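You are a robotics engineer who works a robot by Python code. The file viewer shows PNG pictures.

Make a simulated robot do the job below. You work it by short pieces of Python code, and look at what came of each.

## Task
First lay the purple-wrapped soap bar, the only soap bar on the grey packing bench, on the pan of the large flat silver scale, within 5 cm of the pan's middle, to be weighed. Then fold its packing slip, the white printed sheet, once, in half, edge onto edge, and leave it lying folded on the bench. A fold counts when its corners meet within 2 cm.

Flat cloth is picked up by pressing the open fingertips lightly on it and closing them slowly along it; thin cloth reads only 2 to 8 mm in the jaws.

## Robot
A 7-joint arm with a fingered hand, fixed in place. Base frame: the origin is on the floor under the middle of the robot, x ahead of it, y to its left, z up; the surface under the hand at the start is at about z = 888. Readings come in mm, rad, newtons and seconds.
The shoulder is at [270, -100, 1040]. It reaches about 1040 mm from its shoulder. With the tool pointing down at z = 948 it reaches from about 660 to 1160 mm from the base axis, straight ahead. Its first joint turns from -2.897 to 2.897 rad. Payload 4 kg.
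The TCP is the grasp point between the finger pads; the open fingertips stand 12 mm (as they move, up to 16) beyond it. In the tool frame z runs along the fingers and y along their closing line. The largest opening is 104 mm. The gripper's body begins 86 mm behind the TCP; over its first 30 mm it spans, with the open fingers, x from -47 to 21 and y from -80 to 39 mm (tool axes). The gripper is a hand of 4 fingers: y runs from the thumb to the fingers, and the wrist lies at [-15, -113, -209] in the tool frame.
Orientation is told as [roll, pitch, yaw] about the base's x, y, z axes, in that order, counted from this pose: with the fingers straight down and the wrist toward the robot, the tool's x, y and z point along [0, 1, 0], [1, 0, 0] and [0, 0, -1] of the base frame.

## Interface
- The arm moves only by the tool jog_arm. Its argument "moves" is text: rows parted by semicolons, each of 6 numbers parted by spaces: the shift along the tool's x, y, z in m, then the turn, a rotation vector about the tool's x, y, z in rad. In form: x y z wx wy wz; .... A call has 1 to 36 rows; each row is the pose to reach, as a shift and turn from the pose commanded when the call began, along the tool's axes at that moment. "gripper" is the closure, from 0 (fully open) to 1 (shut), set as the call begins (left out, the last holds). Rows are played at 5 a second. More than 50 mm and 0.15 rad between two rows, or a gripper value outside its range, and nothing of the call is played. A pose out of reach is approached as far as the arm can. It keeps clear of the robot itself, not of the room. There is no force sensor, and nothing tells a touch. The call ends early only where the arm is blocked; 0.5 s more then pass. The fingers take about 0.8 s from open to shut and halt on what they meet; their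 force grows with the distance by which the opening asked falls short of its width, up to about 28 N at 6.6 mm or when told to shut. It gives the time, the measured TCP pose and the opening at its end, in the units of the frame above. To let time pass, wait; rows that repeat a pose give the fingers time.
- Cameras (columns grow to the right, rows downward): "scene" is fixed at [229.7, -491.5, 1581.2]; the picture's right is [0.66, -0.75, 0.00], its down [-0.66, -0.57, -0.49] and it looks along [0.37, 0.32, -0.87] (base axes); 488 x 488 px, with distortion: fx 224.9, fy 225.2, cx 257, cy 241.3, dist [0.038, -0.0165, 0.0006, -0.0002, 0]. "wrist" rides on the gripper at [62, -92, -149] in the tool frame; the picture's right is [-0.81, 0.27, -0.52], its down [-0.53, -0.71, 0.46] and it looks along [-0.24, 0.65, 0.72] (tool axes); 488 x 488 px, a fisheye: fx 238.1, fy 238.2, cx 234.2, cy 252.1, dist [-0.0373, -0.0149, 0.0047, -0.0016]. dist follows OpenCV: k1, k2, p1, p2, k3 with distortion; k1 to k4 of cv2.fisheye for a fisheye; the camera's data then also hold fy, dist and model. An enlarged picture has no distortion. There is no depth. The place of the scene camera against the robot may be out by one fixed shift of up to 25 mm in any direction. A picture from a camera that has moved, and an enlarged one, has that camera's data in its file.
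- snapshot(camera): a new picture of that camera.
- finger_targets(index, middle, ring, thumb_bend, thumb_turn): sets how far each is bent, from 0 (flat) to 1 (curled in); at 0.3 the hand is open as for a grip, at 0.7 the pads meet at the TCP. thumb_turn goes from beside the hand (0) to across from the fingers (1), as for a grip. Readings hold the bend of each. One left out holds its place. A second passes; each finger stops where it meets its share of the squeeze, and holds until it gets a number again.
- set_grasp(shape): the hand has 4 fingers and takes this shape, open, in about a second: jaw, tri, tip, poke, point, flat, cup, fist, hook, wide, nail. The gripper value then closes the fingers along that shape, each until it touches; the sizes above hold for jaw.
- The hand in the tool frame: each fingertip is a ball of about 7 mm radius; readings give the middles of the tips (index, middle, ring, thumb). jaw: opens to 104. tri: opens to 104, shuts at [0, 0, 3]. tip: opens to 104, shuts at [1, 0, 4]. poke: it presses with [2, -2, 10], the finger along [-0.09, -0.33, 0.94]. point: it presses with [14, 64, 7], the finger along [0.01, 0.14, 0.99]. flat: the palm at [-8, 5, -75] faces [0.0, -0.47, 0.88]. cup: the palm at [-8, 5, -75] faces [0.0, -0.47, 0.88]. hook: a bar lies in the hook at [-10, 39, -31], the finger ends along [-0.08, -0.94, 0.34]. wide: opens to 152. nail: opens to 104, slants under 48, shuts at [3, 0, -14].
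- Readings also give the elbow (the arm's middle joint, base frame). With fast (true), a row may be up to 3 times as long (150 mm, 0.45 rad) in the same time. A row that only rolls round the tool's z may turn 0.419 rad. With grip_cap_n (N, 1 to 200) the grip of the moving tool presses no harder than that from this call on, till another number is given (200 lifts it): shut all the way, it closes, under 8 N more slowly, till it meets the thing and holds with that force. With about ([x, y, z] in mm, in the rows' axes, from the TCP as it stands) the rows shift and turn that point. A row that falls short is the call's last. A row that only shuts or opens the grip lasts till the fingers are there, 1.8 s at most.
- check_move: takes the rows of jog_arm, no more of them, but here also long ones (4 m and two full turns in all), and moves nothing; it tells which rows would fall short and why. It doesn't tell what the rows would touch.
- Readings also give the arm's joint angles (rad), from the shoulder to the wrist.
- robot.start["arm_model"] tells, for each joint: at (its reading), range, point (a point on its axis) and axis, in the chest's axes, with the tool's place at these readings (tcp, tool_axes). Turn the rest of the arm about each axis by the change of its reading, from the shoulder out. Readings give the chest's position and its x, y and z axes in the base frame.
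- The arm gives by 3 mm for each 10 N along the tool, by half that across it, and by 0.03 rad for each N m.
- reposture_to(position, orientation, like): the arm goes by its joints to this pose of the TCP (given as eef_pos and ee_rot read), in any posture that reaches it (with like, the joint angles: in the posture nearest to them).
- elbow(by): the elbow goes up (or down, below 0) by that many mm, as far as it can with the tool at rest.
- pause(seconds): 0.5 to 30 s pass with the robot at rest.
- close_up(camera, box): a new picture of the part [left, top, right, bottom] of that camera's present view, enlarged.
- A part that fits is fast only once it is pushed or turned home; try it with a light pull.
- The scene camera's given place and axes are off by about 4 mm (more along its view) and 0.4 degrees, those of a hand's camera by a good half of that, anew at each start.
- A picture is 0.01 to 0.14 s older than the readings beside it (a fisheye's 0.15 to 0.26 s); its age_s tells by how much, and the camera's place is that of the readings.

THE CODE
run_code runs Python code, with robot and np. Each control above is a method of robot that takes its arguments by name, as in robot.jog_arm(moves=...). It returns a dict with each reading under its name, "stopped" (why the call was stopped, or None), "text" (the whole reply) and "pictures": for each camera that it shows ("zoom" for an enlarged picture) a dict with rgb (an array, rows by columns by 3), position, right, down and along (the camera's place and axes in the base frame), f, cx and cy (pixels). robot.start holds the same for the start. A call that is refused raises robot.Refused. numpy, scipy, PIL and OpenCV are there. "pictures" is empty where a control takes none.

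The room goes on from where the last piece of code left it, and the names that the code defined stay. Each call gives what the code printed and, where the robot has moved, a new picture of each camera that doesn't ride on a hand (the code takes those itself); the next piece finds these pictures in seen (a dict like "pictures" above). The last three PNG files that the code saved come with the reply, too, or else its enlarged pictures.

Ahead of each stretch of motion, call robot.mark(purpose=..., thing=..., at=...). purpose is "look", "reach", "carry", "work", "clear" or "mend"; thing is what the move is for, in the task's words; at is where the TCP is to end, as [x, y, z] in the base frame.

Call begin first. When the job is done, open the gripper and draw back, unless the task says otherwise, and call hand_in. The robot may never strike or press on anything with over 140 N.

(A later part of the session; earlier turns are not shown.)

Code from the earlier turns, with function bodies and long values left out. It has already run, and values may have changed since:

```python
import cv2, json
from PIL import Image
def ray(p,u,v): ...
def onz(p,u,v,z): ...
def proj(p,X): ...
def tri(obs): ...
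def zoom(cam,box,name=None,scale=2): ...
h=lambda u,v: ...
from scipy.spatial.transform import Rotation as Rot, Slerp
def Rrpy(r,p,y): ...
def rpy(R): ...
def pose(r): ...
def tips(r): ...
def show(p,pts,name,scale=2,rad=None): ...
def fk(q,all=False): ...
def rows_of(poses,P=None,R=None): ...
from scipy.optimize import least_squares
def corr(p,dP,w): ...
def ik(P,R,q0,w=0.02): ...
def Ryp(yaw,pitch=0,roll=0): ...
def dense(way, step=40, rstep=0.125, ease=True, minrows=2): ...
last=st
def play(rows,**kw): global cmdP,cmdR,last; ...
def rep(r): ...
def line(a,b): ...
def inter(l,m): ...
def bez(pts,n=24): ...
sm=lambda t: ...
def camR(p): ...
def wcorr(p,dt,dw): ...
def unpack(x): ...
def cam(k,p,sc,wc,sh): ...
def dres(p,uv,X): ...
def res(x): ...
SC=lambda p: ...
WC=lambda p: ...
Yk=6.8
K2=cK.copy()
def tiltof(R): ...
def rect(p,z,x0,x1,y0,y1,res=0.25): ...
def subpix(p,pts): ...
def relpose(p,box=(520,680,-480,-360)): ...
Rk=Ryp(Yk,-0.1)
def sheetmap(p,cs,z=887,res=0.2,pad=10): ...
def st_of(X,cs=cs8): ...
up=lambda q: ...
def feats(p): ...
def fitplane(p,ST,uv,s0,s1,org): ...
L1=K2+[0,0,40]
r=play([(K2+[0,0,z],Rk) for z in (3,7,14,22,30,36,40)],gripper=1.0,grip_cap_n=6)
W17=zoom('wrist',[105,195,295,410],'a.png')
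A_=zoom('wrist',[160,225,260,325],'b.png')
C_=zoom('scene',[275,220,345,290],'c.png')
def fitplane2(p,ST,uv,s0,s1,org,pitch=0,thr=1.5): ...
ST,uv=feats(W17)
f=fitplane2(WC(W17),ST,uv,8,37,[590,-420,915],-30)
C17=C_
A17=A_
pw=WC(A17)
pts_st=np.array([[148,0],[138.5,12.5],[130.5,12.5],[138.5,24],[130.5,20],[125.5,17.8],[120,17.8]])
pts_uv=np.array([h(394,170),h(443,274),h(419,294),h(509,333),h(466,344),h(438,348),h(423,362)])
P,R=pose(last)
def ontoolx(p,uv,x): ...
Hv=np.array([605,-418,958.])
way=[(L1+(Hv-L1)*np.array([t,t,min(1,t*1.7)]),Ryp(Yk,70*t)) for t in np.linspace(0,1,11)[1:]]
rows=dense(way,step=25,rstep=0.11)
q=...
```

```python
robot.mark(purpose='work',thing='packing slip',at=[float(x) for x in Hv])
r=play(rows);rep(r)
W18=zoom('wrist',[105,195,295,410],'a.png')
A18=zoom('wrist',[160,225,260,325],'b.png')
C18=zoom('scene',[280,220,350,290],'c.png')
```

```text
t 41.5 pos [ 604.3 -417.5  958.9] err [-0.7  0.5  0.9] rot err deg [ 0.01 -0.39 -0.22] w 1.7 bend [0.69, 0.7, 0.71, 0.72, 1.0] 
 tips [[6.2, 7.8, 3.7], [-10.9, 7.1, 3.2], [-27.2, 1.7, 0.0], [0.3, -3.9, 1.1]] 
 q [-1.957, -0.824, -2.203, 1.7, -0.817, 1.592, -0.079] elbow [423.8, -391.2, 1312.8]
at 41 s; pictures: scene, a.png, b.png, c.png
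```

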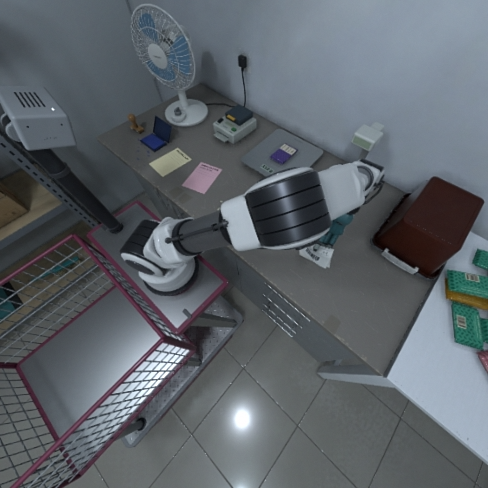

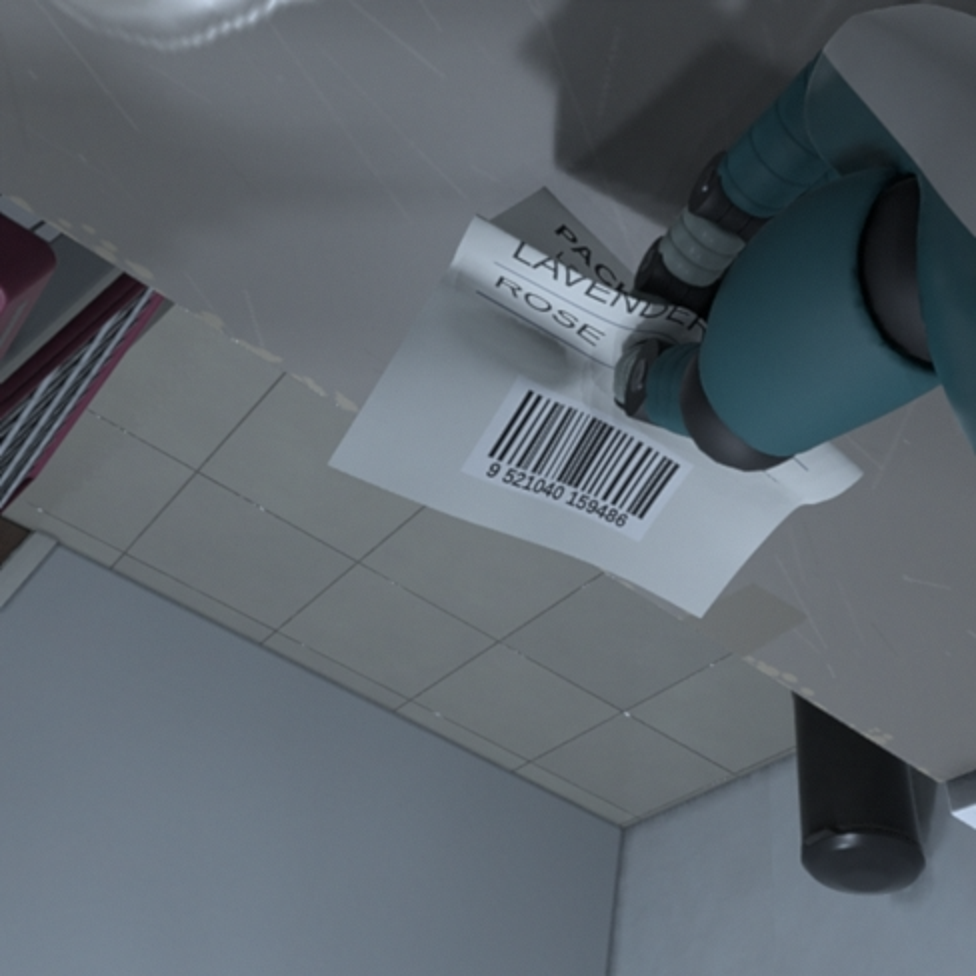

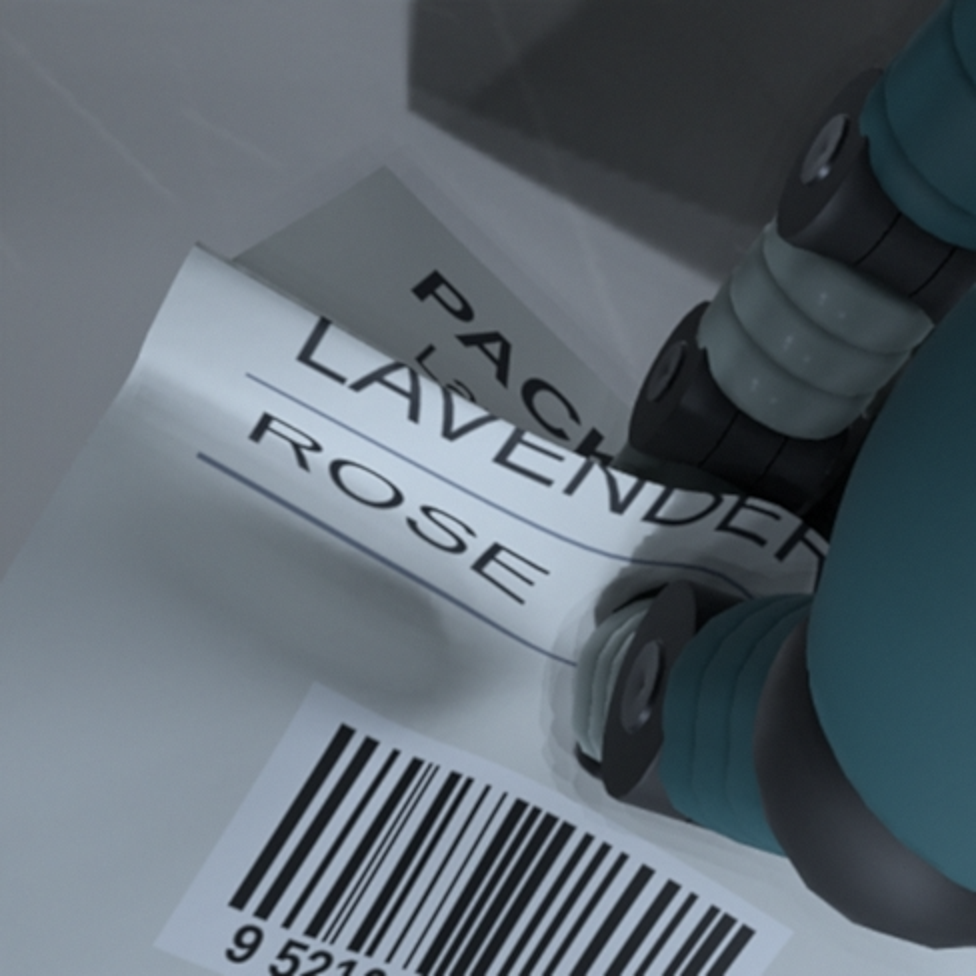

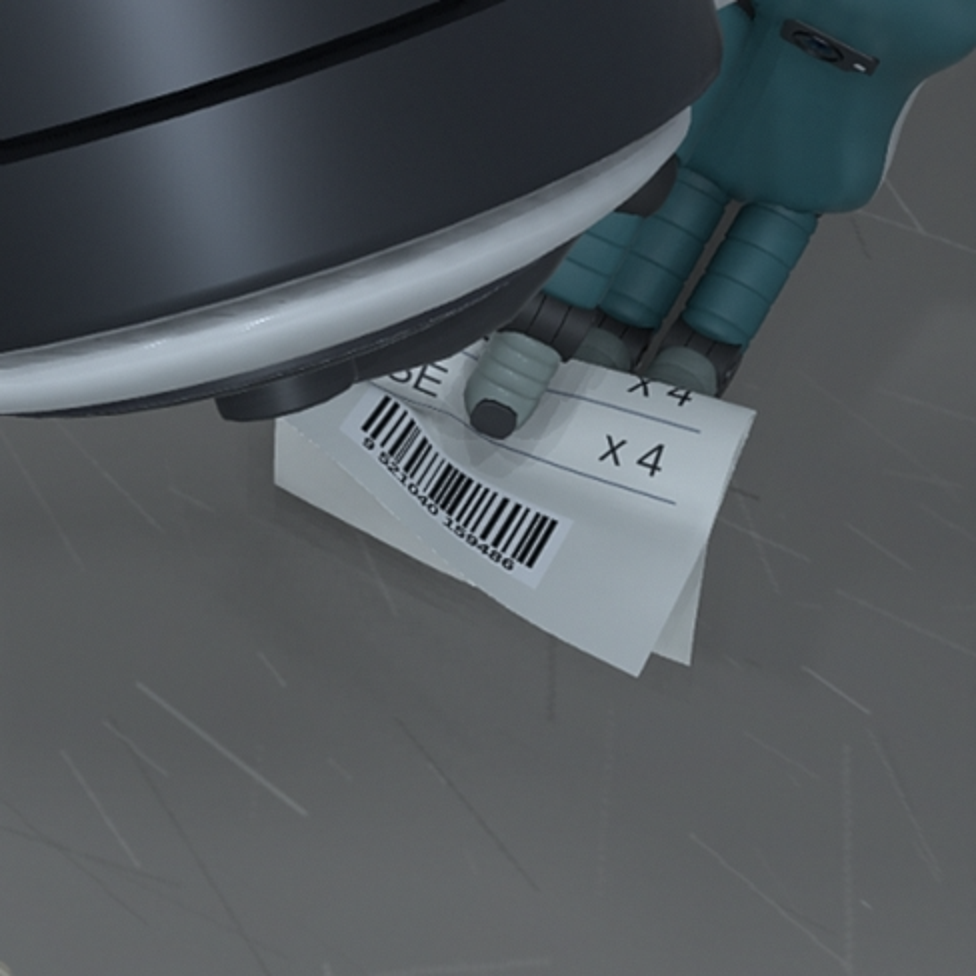

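```python
P,R=pose(last)
for n,a,b in (('TL',(544,186),(275,484)),('BR',(701,617),(638,677)),('crR',(864,476),(757,411)),('barTR',(680,465),(559,517)),('barBR',(645,518),(535,568)),('barTL',(528,391),(385,397)),('barBL',(489,457),(361,429)),('line64',(808,470),(699,430))):
    X,e=tri([(WC(W18),*h(*a)),(SC(C18),*h(*b))]);print(n,X,np.round(e[0],2),'tool',R.T@(X-P))
for z in (895,900,905,910,920): print('TR',z,onz(SC(C18),*h(691,666),z))
```

```text
TL [ 586.08 -380.73  895.63] 0.31 tool [38.66 54.45 35.04]
BR [ 559.6  -475.1   974.43] 0.5 tool [-52.11 -32.3   42.42]
crR [ 626.54 -460.64  976.99] 0.58 tool [-45.41 -10.95 -22.36]
barTR [ 586.35 -441.76  961.8 ] 0.5 tool [-22.05  -9.89  18.32]
barBR [ 570.19 -445.07  966.91] 0.47 tool [-23.48 -20.4   31.94]
barTL [ 582.81 -397.99  966.86] 0.28 tool [ 21.84 -14.13  15.13]
barBL [ 568.21 -400.18  975.74] 0.1 tool [ 21.33 -27.59  25.87]
line64 [ 616.63 -453.75  973.78] 0.41 tool [-37.44 -11.1  -12.76]
TR 895 [ 612.45 -480.89  895.  ]
TR 900 [ 609.73 -480.98  900.  ]
TR 905 [ 607.   -481.07  905.  ]
TR 910 [ 604.28 -481.16  910.  ]
TR 920 [ 598.83 -481.33  920.  ]
at 41 s; pictures: none, as the robot has not moved
```

```python
e9=np.array([np.cos(np.radians(9)),np.sin(np.radians(9)),0]);B0=np.array([605,-418,0.])
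sw=[(0,953,70),(4,948,70),(13,944.5,68),(26,939,65),(40,929.5,59),(51,919.5,52),(59,910.5,45),(63,905.5,41)]
way=[(B0+e9*d+[0,0,z],Ryp(Yk,t)) for d,z,t in sw]
rows=dense(way,step=9,rstep=0.07);print(len(rows))
c=robot.check_move(moves=rows_of(rows));print(c['text'])
if 'every row' in c['text']:
    robot.mark(purpose='work',thing='packing slip',at=[float(x) for x in way[-1][0]])
    r=play(rows);rep(r);print(tips(r))
    W19=zoom('wrist',[105,195,295,410],'a.png')
    A19=zoom('wrist',[160,225,260,325],'b.png')
    C19=zoom('scene',[285,210,355,280],'c.png')
```

```text
13
every row is in reach
fingertips at the last pose, as now bent (base frame): [[669.0, -400.0, 899.0], [671.0, -417.0, 900.0], [671.0, -433.0, 906.0], [663.0, -407.0, 909.0]]
t 44.6 pos [ 665.4 -407.2  906.8] err [-1.82  0.94  1.3 ] rot err deg [ 0.13  0.04 -0.09] w 1.6 bend [0.69, 0.7, 0.71, 0.71, 1.0] 
 tips [[6.2, 7.8, 3.7], [-10.9, 7.1, 3.2], [-27.2, 1.7, 0.0], [-0.6, -3.4, 2.3]] 
 q [-1.792, -0.848, -2.051, 1.817, -0.878, 1.119, -0.026] elbow [376.8, -413.4, 1308.2]
[[ 668.11 -400.62  898.9 ]
 [ 669.9  -417.63  899.7 ]
 [ 669.85 -434.06  905.62]
 [ 661.42 -408.27  907.3 ]]
at 45 s; pictures: scene, a.png, b.png, c.png
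```

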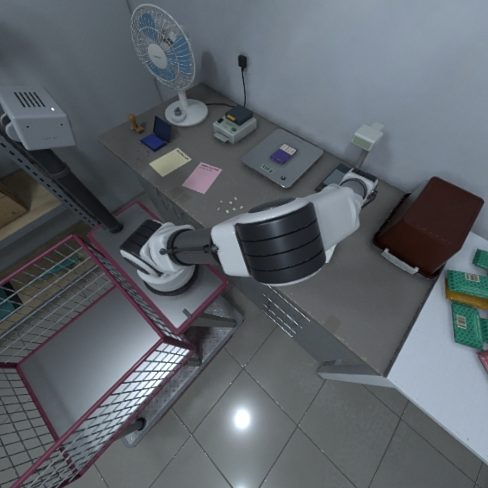

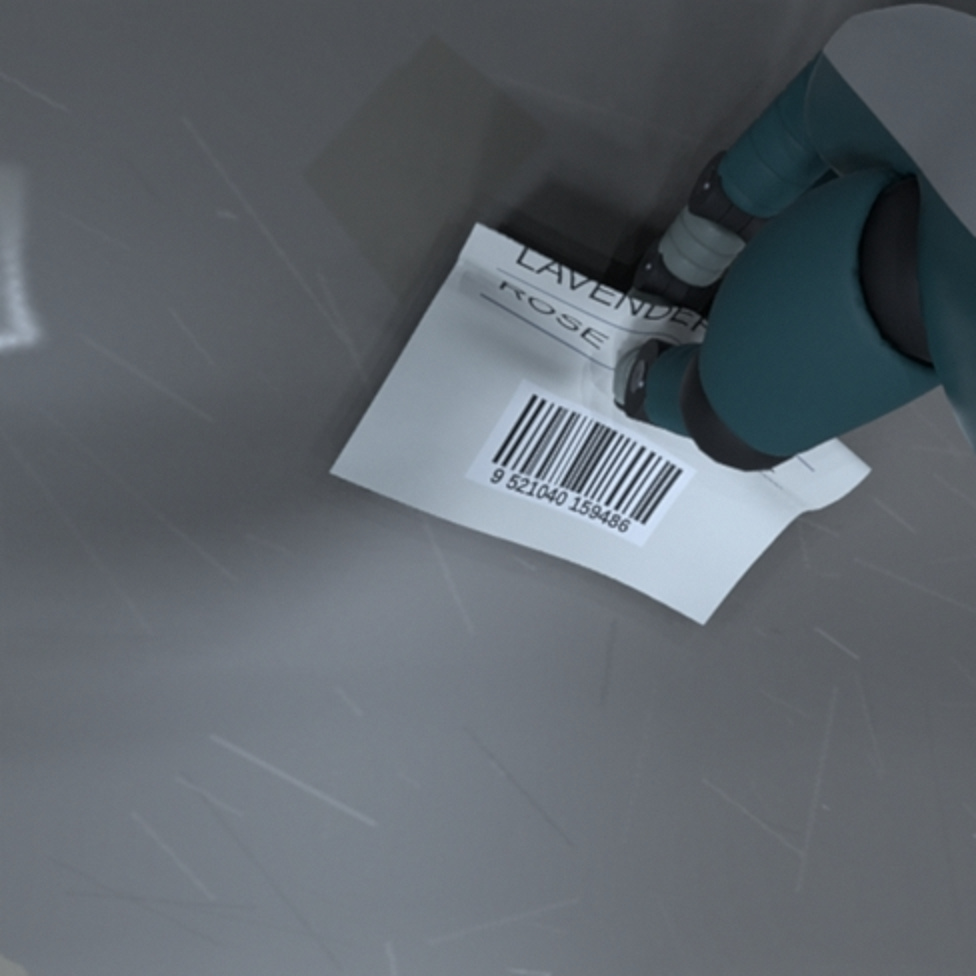

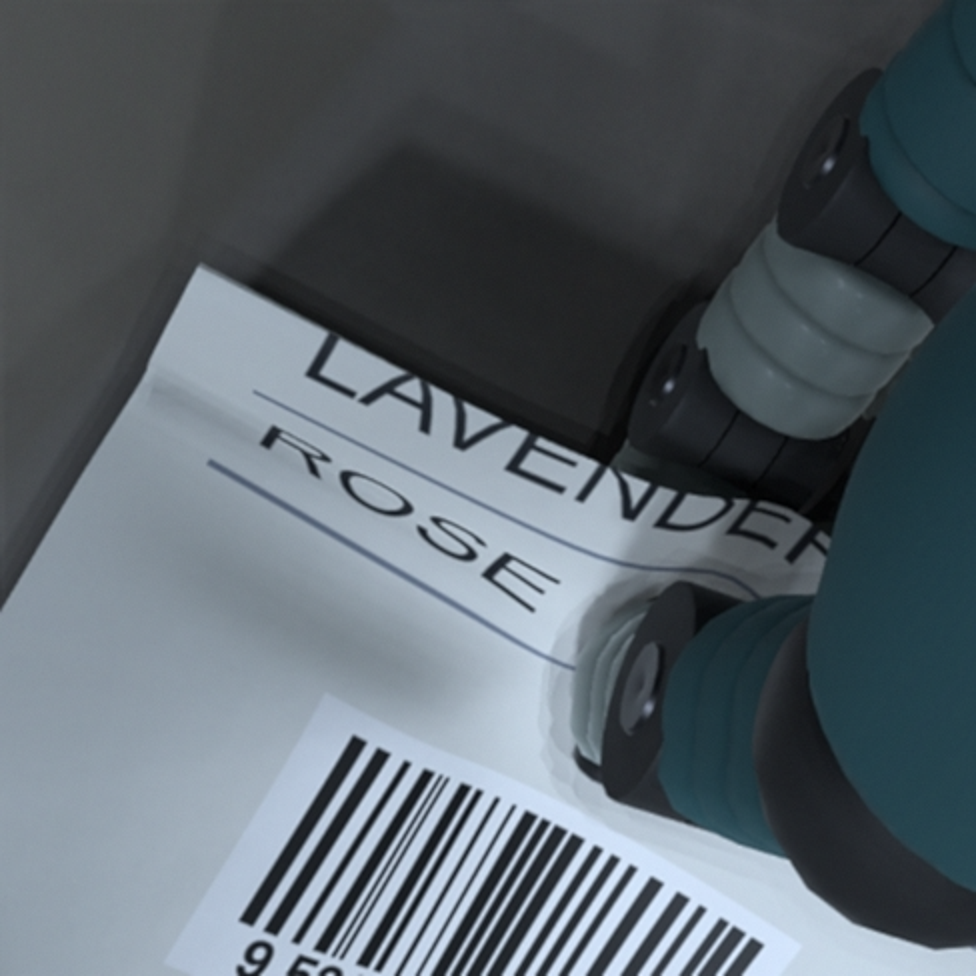

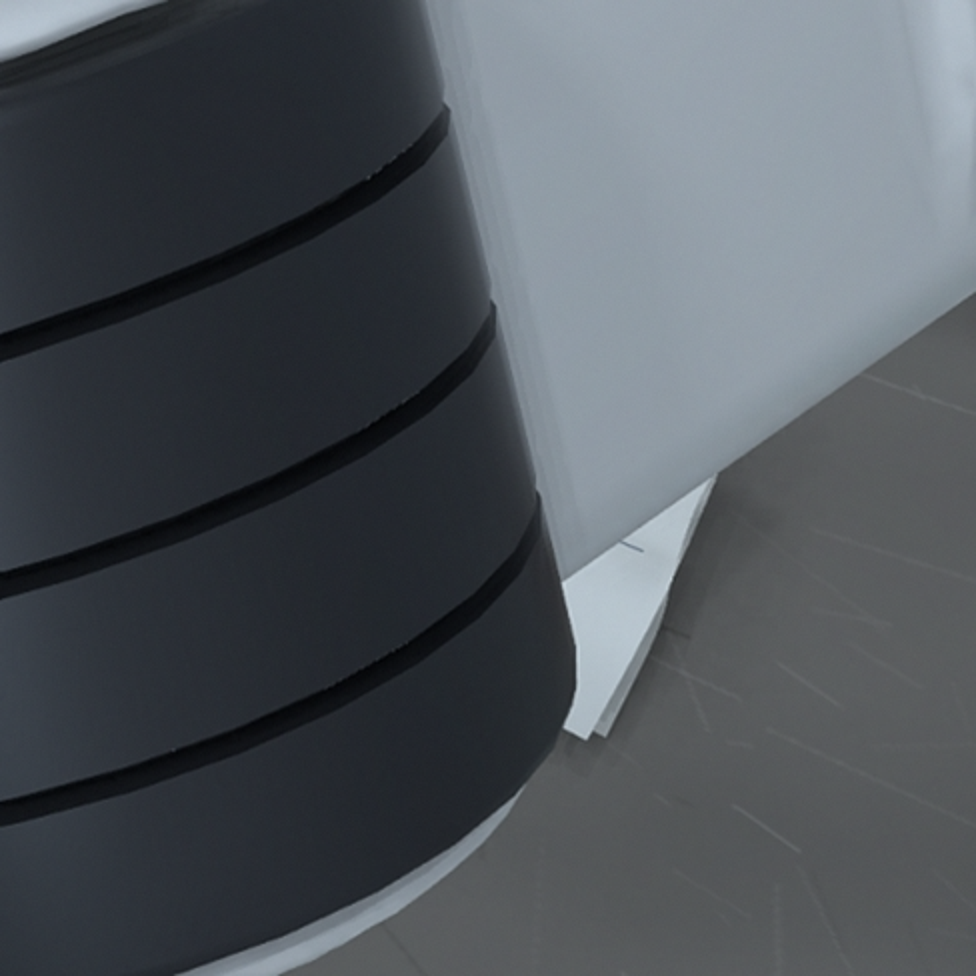

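```python
E0=way[-1][0]
E1=E0+e9*2+[0,0,-2.5]
robot.mark(purpose='work',thing='packing slip',at=[float(x) for x in E1])
r=play([(E0+(E1-E0)*f,Ryp(Yk,41-10*f)) for f in (.3,.7,1)]);rep(r);print(tips(r))
r=robot.finger_targets(thumb_bend=0.52);last=r;rep(r);print(tips(r))
W20=zoom('wrist',[105,195,295,410],'a.png')
A20=zoom('wrist',[160,225,260,325],'b.png')
C20=zoom('scene',[285,210,355,280],'c.png')
```

```text
t 45.5 pos [ 668.2 -406.5  905. ] err [-1.    1.33  2.  ] rot err deg [-0.11 -0.36  0.05] w 1.8 bend [0.69, 0.7, 0.71, 0.71, 1.0] 
 tips [[4.9, 8.0, 4.6], [-10.9, 7.1, 3.2], [-27.2, 1.7, 0.0], [-0.6, -3.4, 2.3]] 
 q [-1.674, -0.829, -1.983, 1.916, -0.904, 0.929, -0.023] elbow [340.5, -419.7, 1313.8]
[[ 672.12 -401.11  896.95]
 [ 673.95 -416.8   898.66]
 [ 672.9  -433.33  904.2 ]
 [ 664.2  -407.58  904.76]]
t 46.8 pos [ 668.  -406.7  904.7] err [-1.2   1.13  1.7 ] rot err deg [-0.01 -0.35 -0.01] w 12.2 bend [0.72, 0.71, 0.71, 0.65, 1.0] 
 tips [[5.1, 3.5, 1.8], [-10.7, 5.6, 3.4], [-27.2, 1.7, 0.0], [-1.7, -22.7, 4.0]] 
 q [-1.674, -0.831, -1.984, 1.915, -0.904, 0.929, -0.023] elbow [340.5, -419.7, 1313.8]
[[ 669.48 -401.39  901.36]
 [ 672.33 -416.97  898.93]
 [ 672.67 -433.54  903.86]
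 [ 646.78 -410.93  912.83]]
at 47 s; pictures: scene, a.png, b.png, c.png
```

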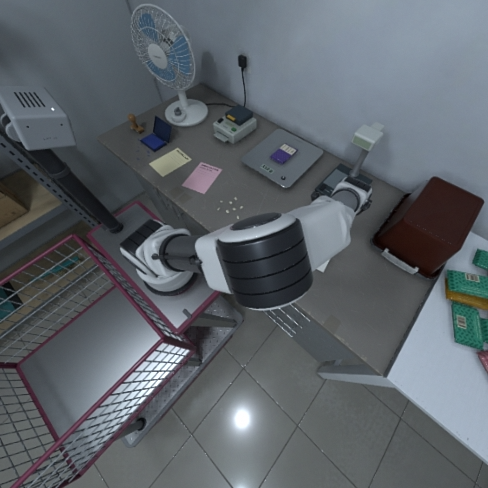

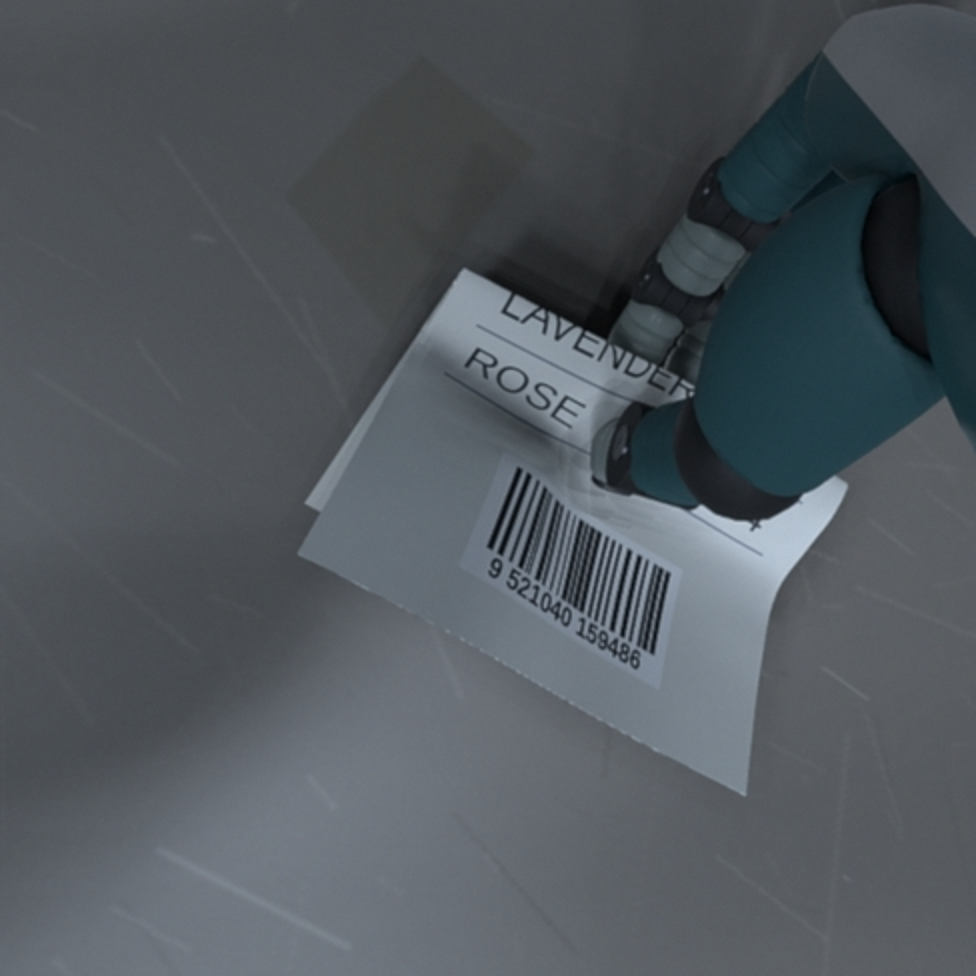

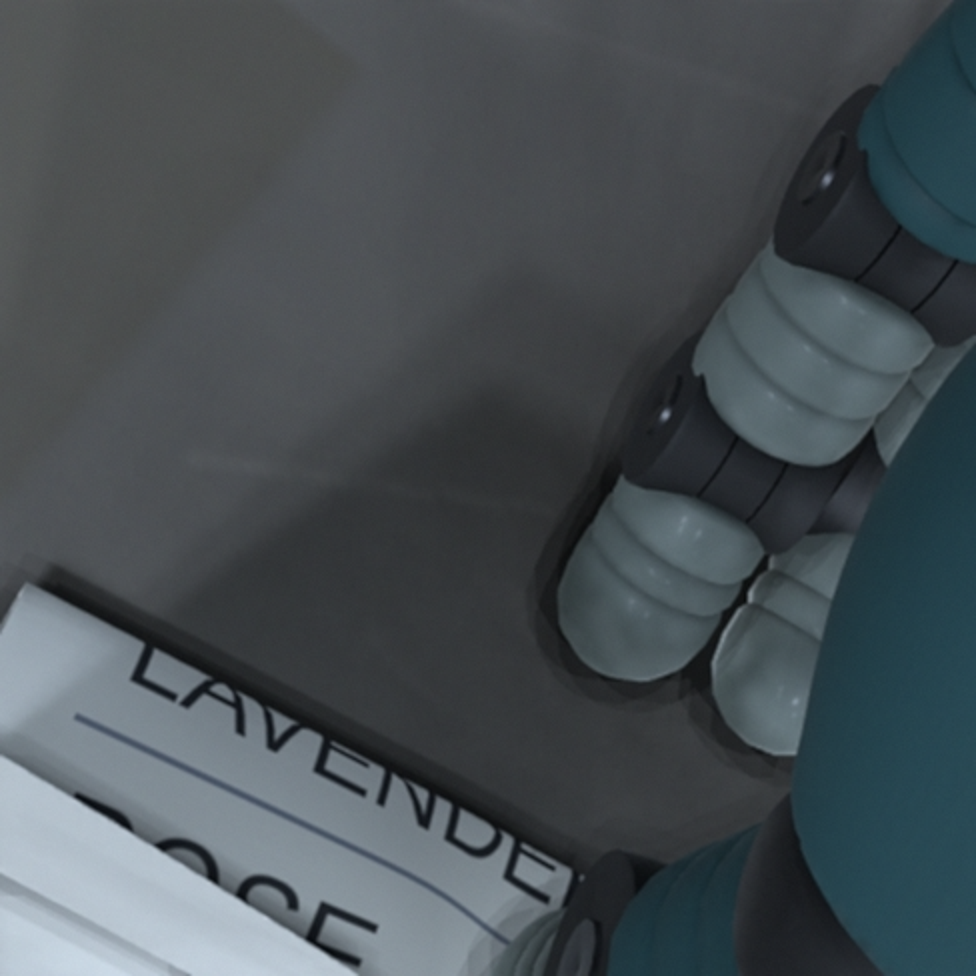

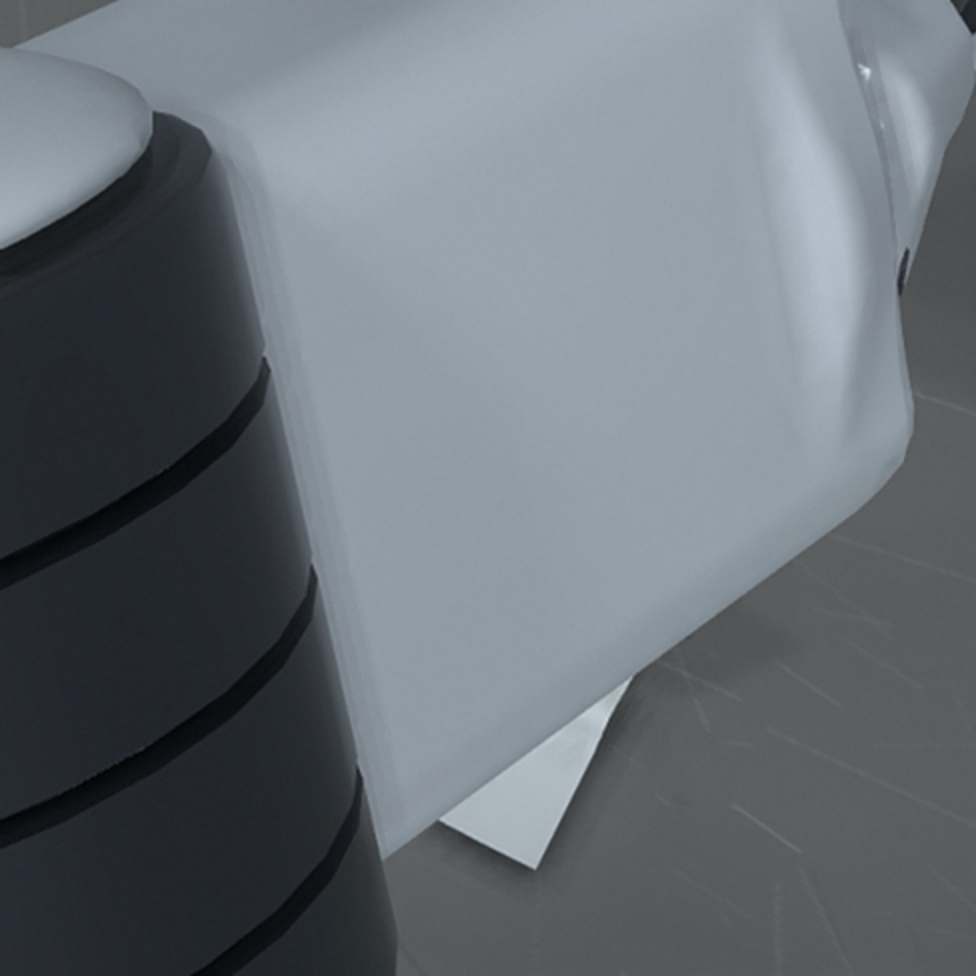

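```python
W21=robot.snapshot(camera='wrist')['pictures']['wrist']
Image.fromarray(W21['rgb']).resize((976,976),Image.BICUBIC).save('a.png')
A21=zoom('wrist',[95,230,295,430],'b.png')
C21=zoom('scene',[285,220,355,290],'c.png')
```

```text
at 47 s; pictures: a.png, b.png, c.png
```

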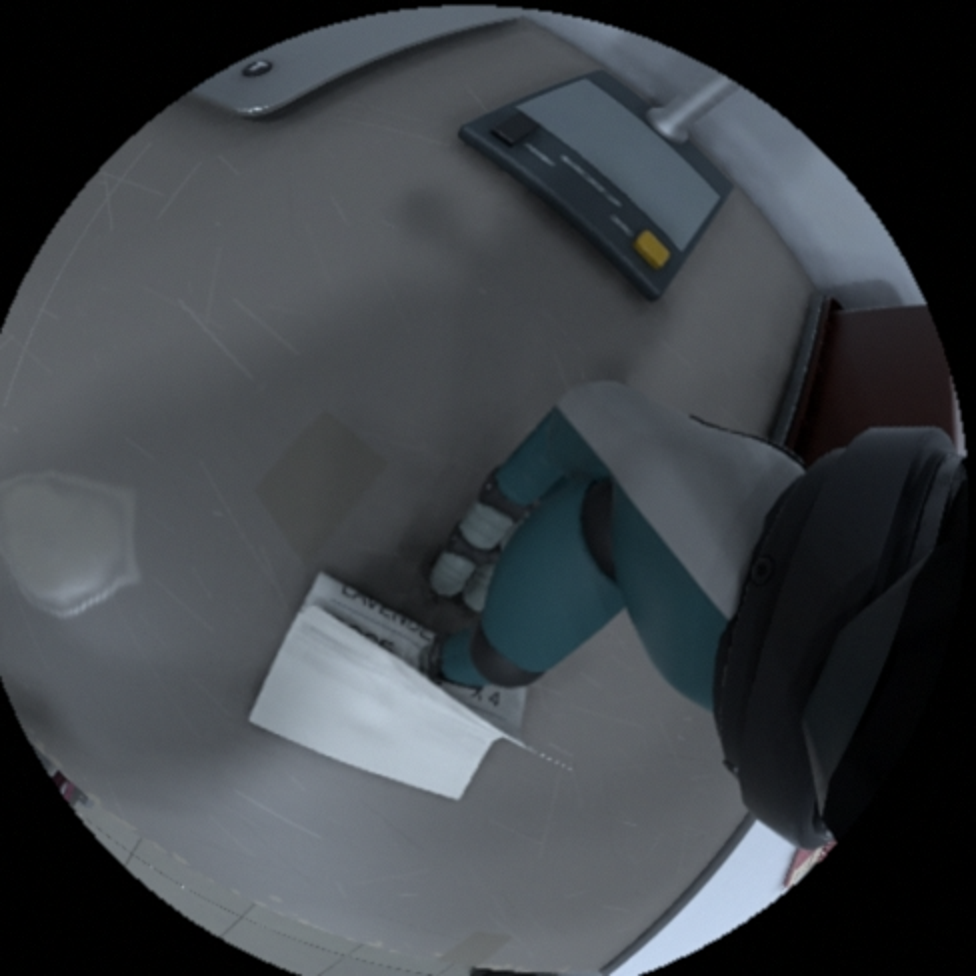

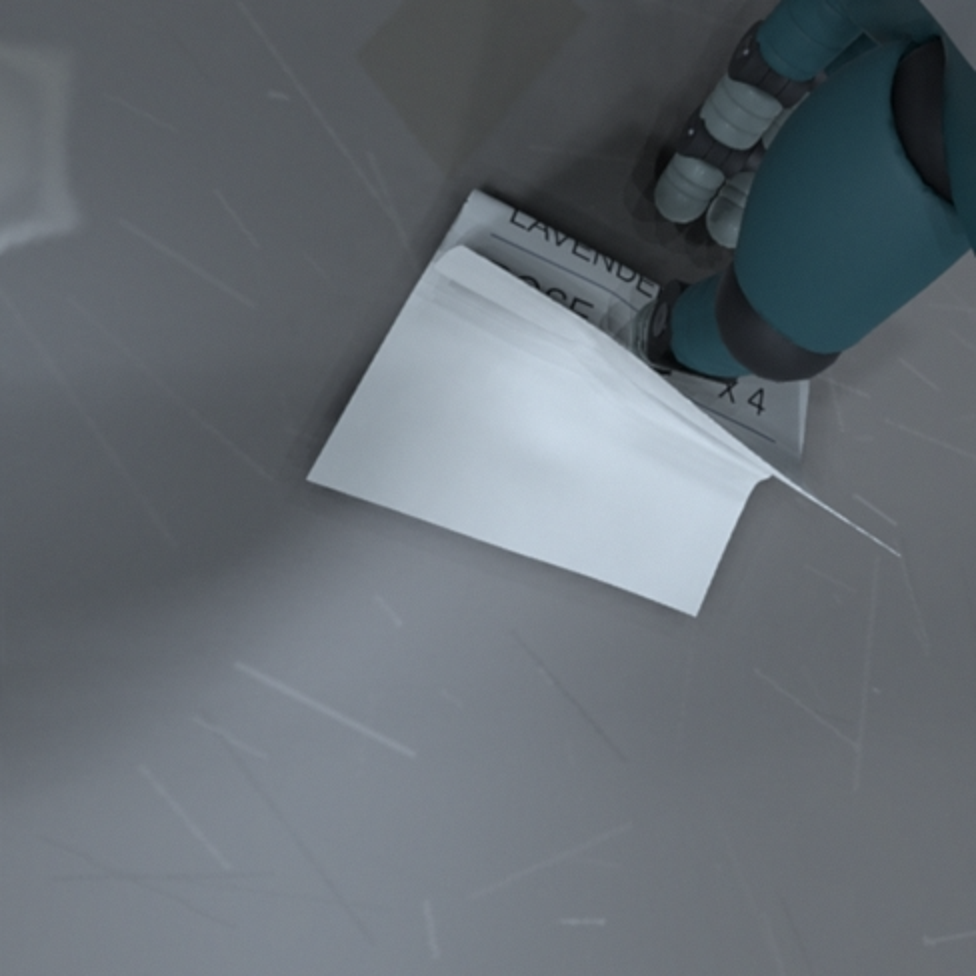

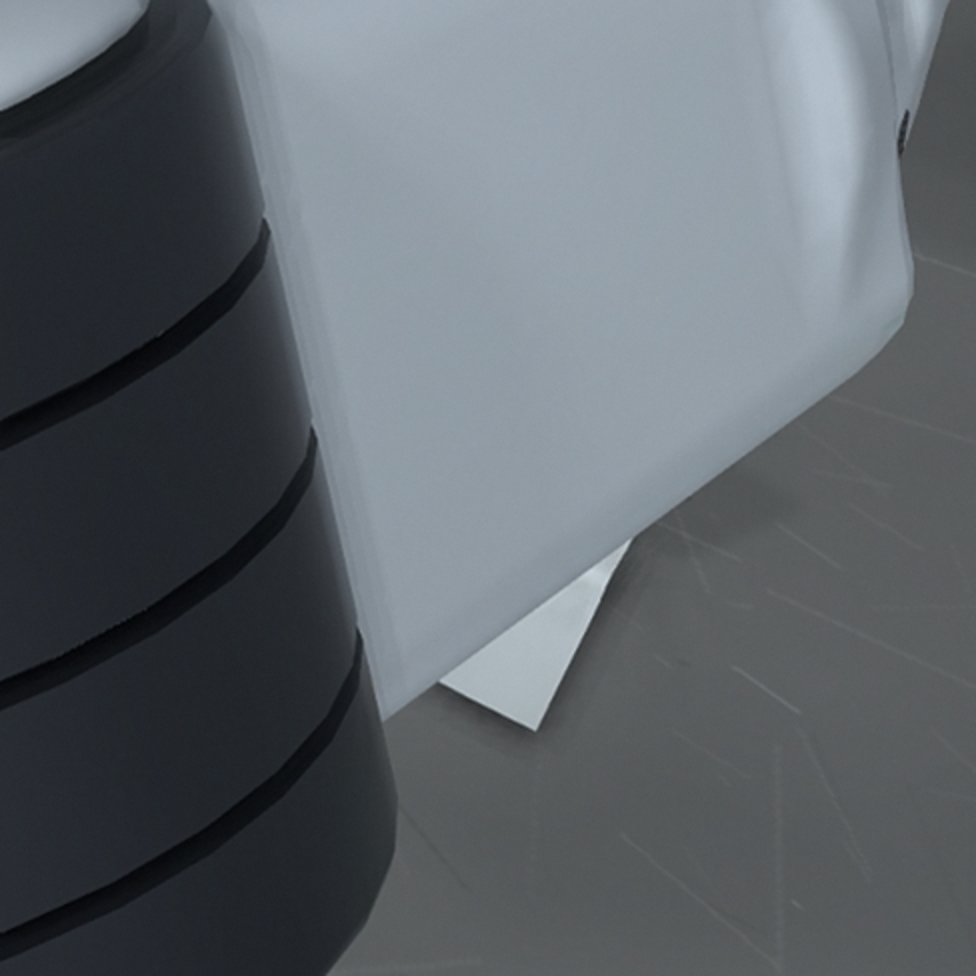

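```python
pw=WC(A21);print(pw['position'])
print('TR',tri([(pw,*h(696,617)),(SC(C21),*h(536,731))]))
for n,uv in dict(TL=(306,480),TR=(696,617),crL=(473,190),l64L=(492,235),l48R=(775,440),rk=(803,455),r2=(809,382),underkinkR=(752,487),underkinkL=(420,282)).items():
    print(n,[onz(pw,*h(*uv),z).round(1).tolist() for z in (887,895,905)])
for n,uv in dict(BL=(463,244),BR=(901,556)).items():
    print(n,[onz(pw,*h(*uv),z).round(1).tolist() for z in (915,925,935,945,955)])
D21=zoom('wrist',[150,275,230,355],'a.png')
E21=zoom('wrist',[210,320,290,400],'b.png')
```

```text
[ 657.41 -346.5  1081.72]
TR (array([ 586.18, -474.9 ,  894.1 ]), [np.float64(0.0038395939622404484), np.float64(0.0038395939622748285)])
TL [[564.4, -373.4, 887.0], [568.2, -372.3, 895.0], [573.0, -370.9, 905.0]]
TR [[583.5, -479.8, 887.0], [586.5, -474.3, 895.0], [590.3, -467.4, 905.0]]
crL [[638.8, -360.6, 887.0], [639.5, -360.1, 895.0], [640.5, -359.3, 905.0]]
l64L [[632.7, -371.4, 887.0], [633.7, -370.4, 895.0], [635.0, -369.1, 905.0]]
l48R [[632.5, -470.2, 887.0], [633.5, -465.2, 895.0], [634.8, -458.8, 905.0]]
rk [[633.6, -480.4, 887.0], [634.6, -474.9, 895.0], [635.8, -468.0, 905.0]]
r2 [[650.8, -469.1, 887.0], [651.0, -464.1, 895.0], [651.4, -457.8, 905.0]]
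underkinkR [[618.8, -472.3, 887.0], [620.4, -467.1, 895.0], [622.3, -460.7, 905.0]]
underkinkL [[614.0, -364.9, 887.0], [615.8, -364.1, 895.0], [618.0, -363.2, 905.0]]
BL [[631.3, -364.2, 915.0], [632.9, -363.2, 925.0], [634.5, -362.1, 935.0], [636.0, -361.0, 945.0], [637.6, -360.0, 955.0]]
BR [[631.1, -500.8, 915.0], [632.7, -491.5, 925.0], [634.2, -482.3, 935.0], [635.8, -473.0, 945.0], [637.4, -463.8, 955.0]]
at 47 s; pictures: a.png, b.png
```

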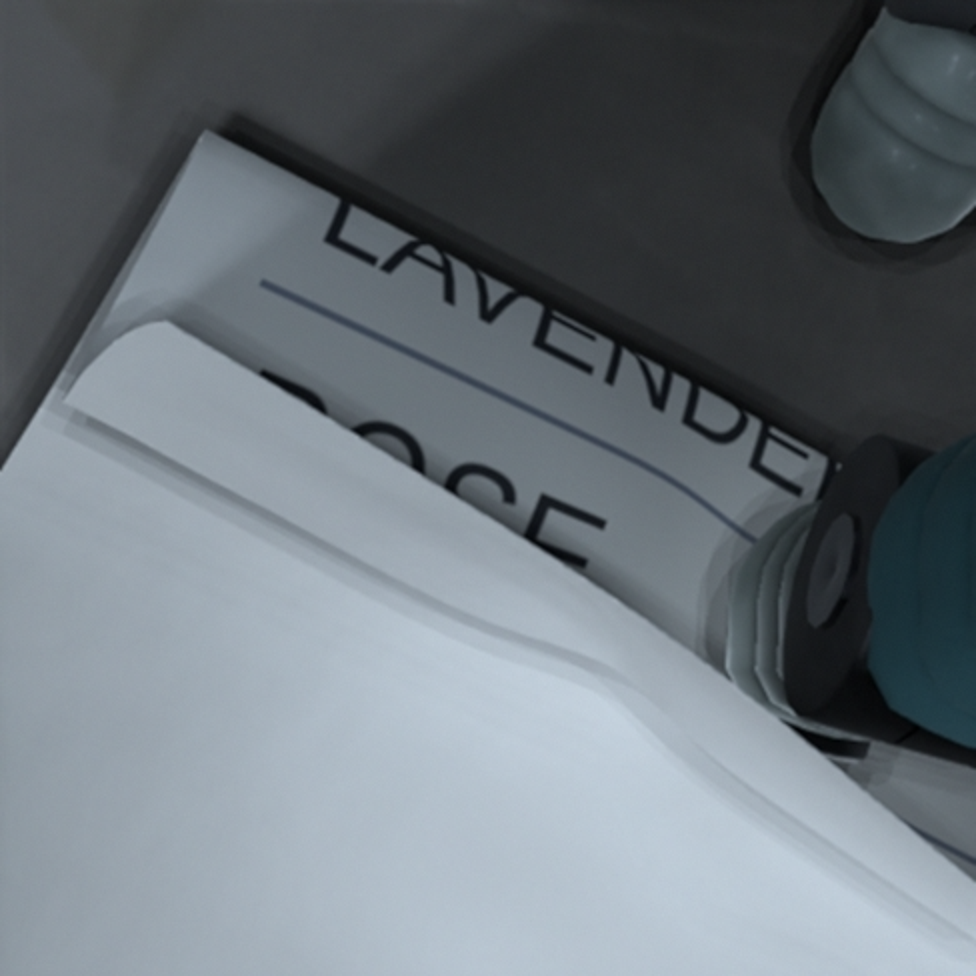

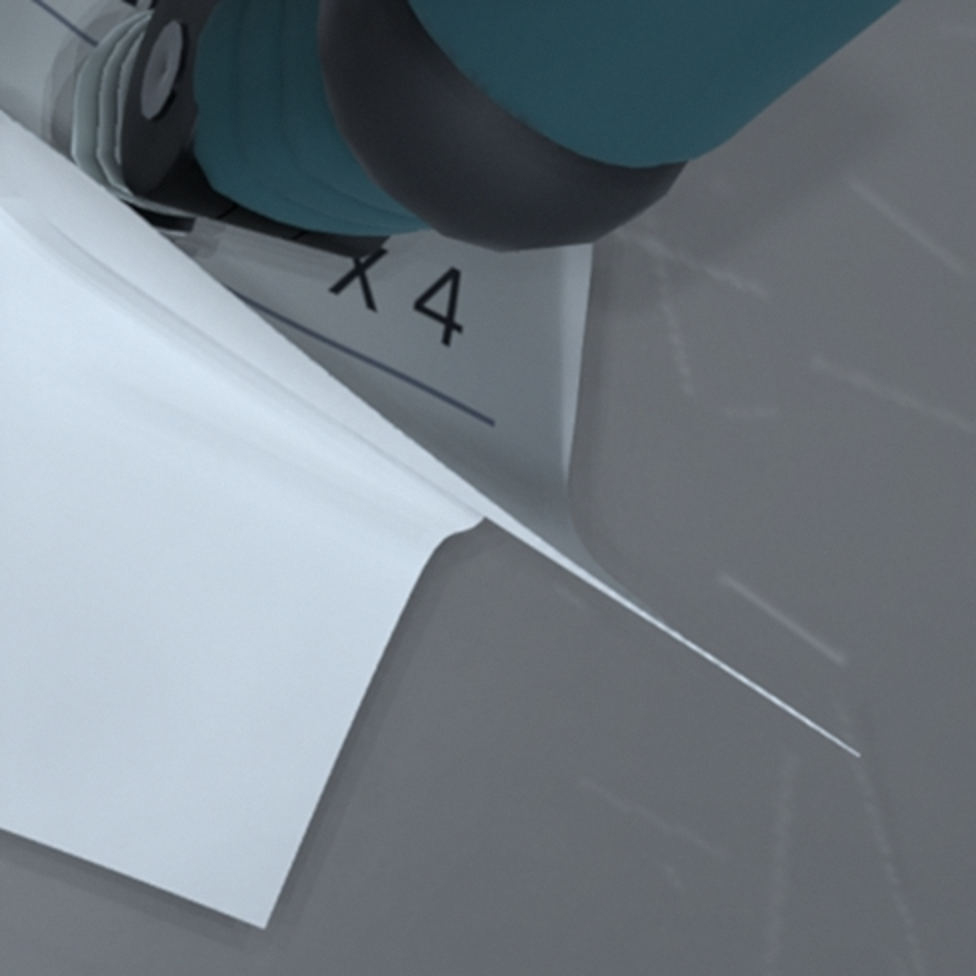

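```python
Yk=10.5
F0=E1+np.array([3,-1,14])
robot.mark(purpose='work',thing='packing slip',at=[636.0,-412.0,899.0])
r=play([(E1+(F0-E1)*f,Ryp(6.8+(Yk-6.8)*f,31-6*f)) for f in (.3,.75,1)],grip_cap_n=20);rep(r)
r=robot.finger_targets(index=0.68,middle=0.68,ring=0.68,thumb_bend=0.55,thumb_turn=0.25);last=r;rep(r);print(tips(r))
W22=robot.snapshot(camera='wrist')['pictures']['wrist']
Image.fromarray(W22['rgb']).resize((976,976),Image.BICUBIC).save('a.png')
A22=zoom('wrist',[95,230,295,430],'b.png')
C22=zoom('scene',[285,220,355,290],'c.png')
```

```text
t 48.3 pos [ 670.9 -407.8  917.8] err [-1.3   1.03  0.8 ] rot err deg [ 0.16  0.01 -0.26] w 20.5 bend [0.72, 0.71, 0.71, 0.58, 1.0] 
 tips [[5.1, 3.5, 1.8], [-10.7, 5.6, 3.4], [-27.2, 1.7, 0.0], [-4.4, -30.9, 3.5]] 
 q [-1.588, -0.836, -1.906, 1.943, -0.894, 0.869, -0.105] elbow [312.0, -421.8, 1316.5]
t 49.6 pos [ 670.8 -408.   917.8] err [-1.4   0.83  0.8 ] rot err deg [ 0.16  0.01 -0.26] w 29.4 bend [0.68, 0.68, 0.68, 0.55, 0.84] 
 tips [[5.6, 9.9, 3.2], [-10.8, 9.4, 3.4], [-26.7, 10.9, 0.4], [27.2, -28.0, 1.0]] 
 q [-1.588, -0.836, -1.906, 1.943, -0.894, 0.869, -0.103] elbow [314.2, -422.0, 1313.5]
[[ 677.3  -401.12  910.73]
 [ 679.69 -417.35  910.72]
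 [ 685.1  -432.53  912.76]
 [ 640.58 -385.85  928.79]]
at 50 s; pictures: scene, a.png, b.png, c.png
```

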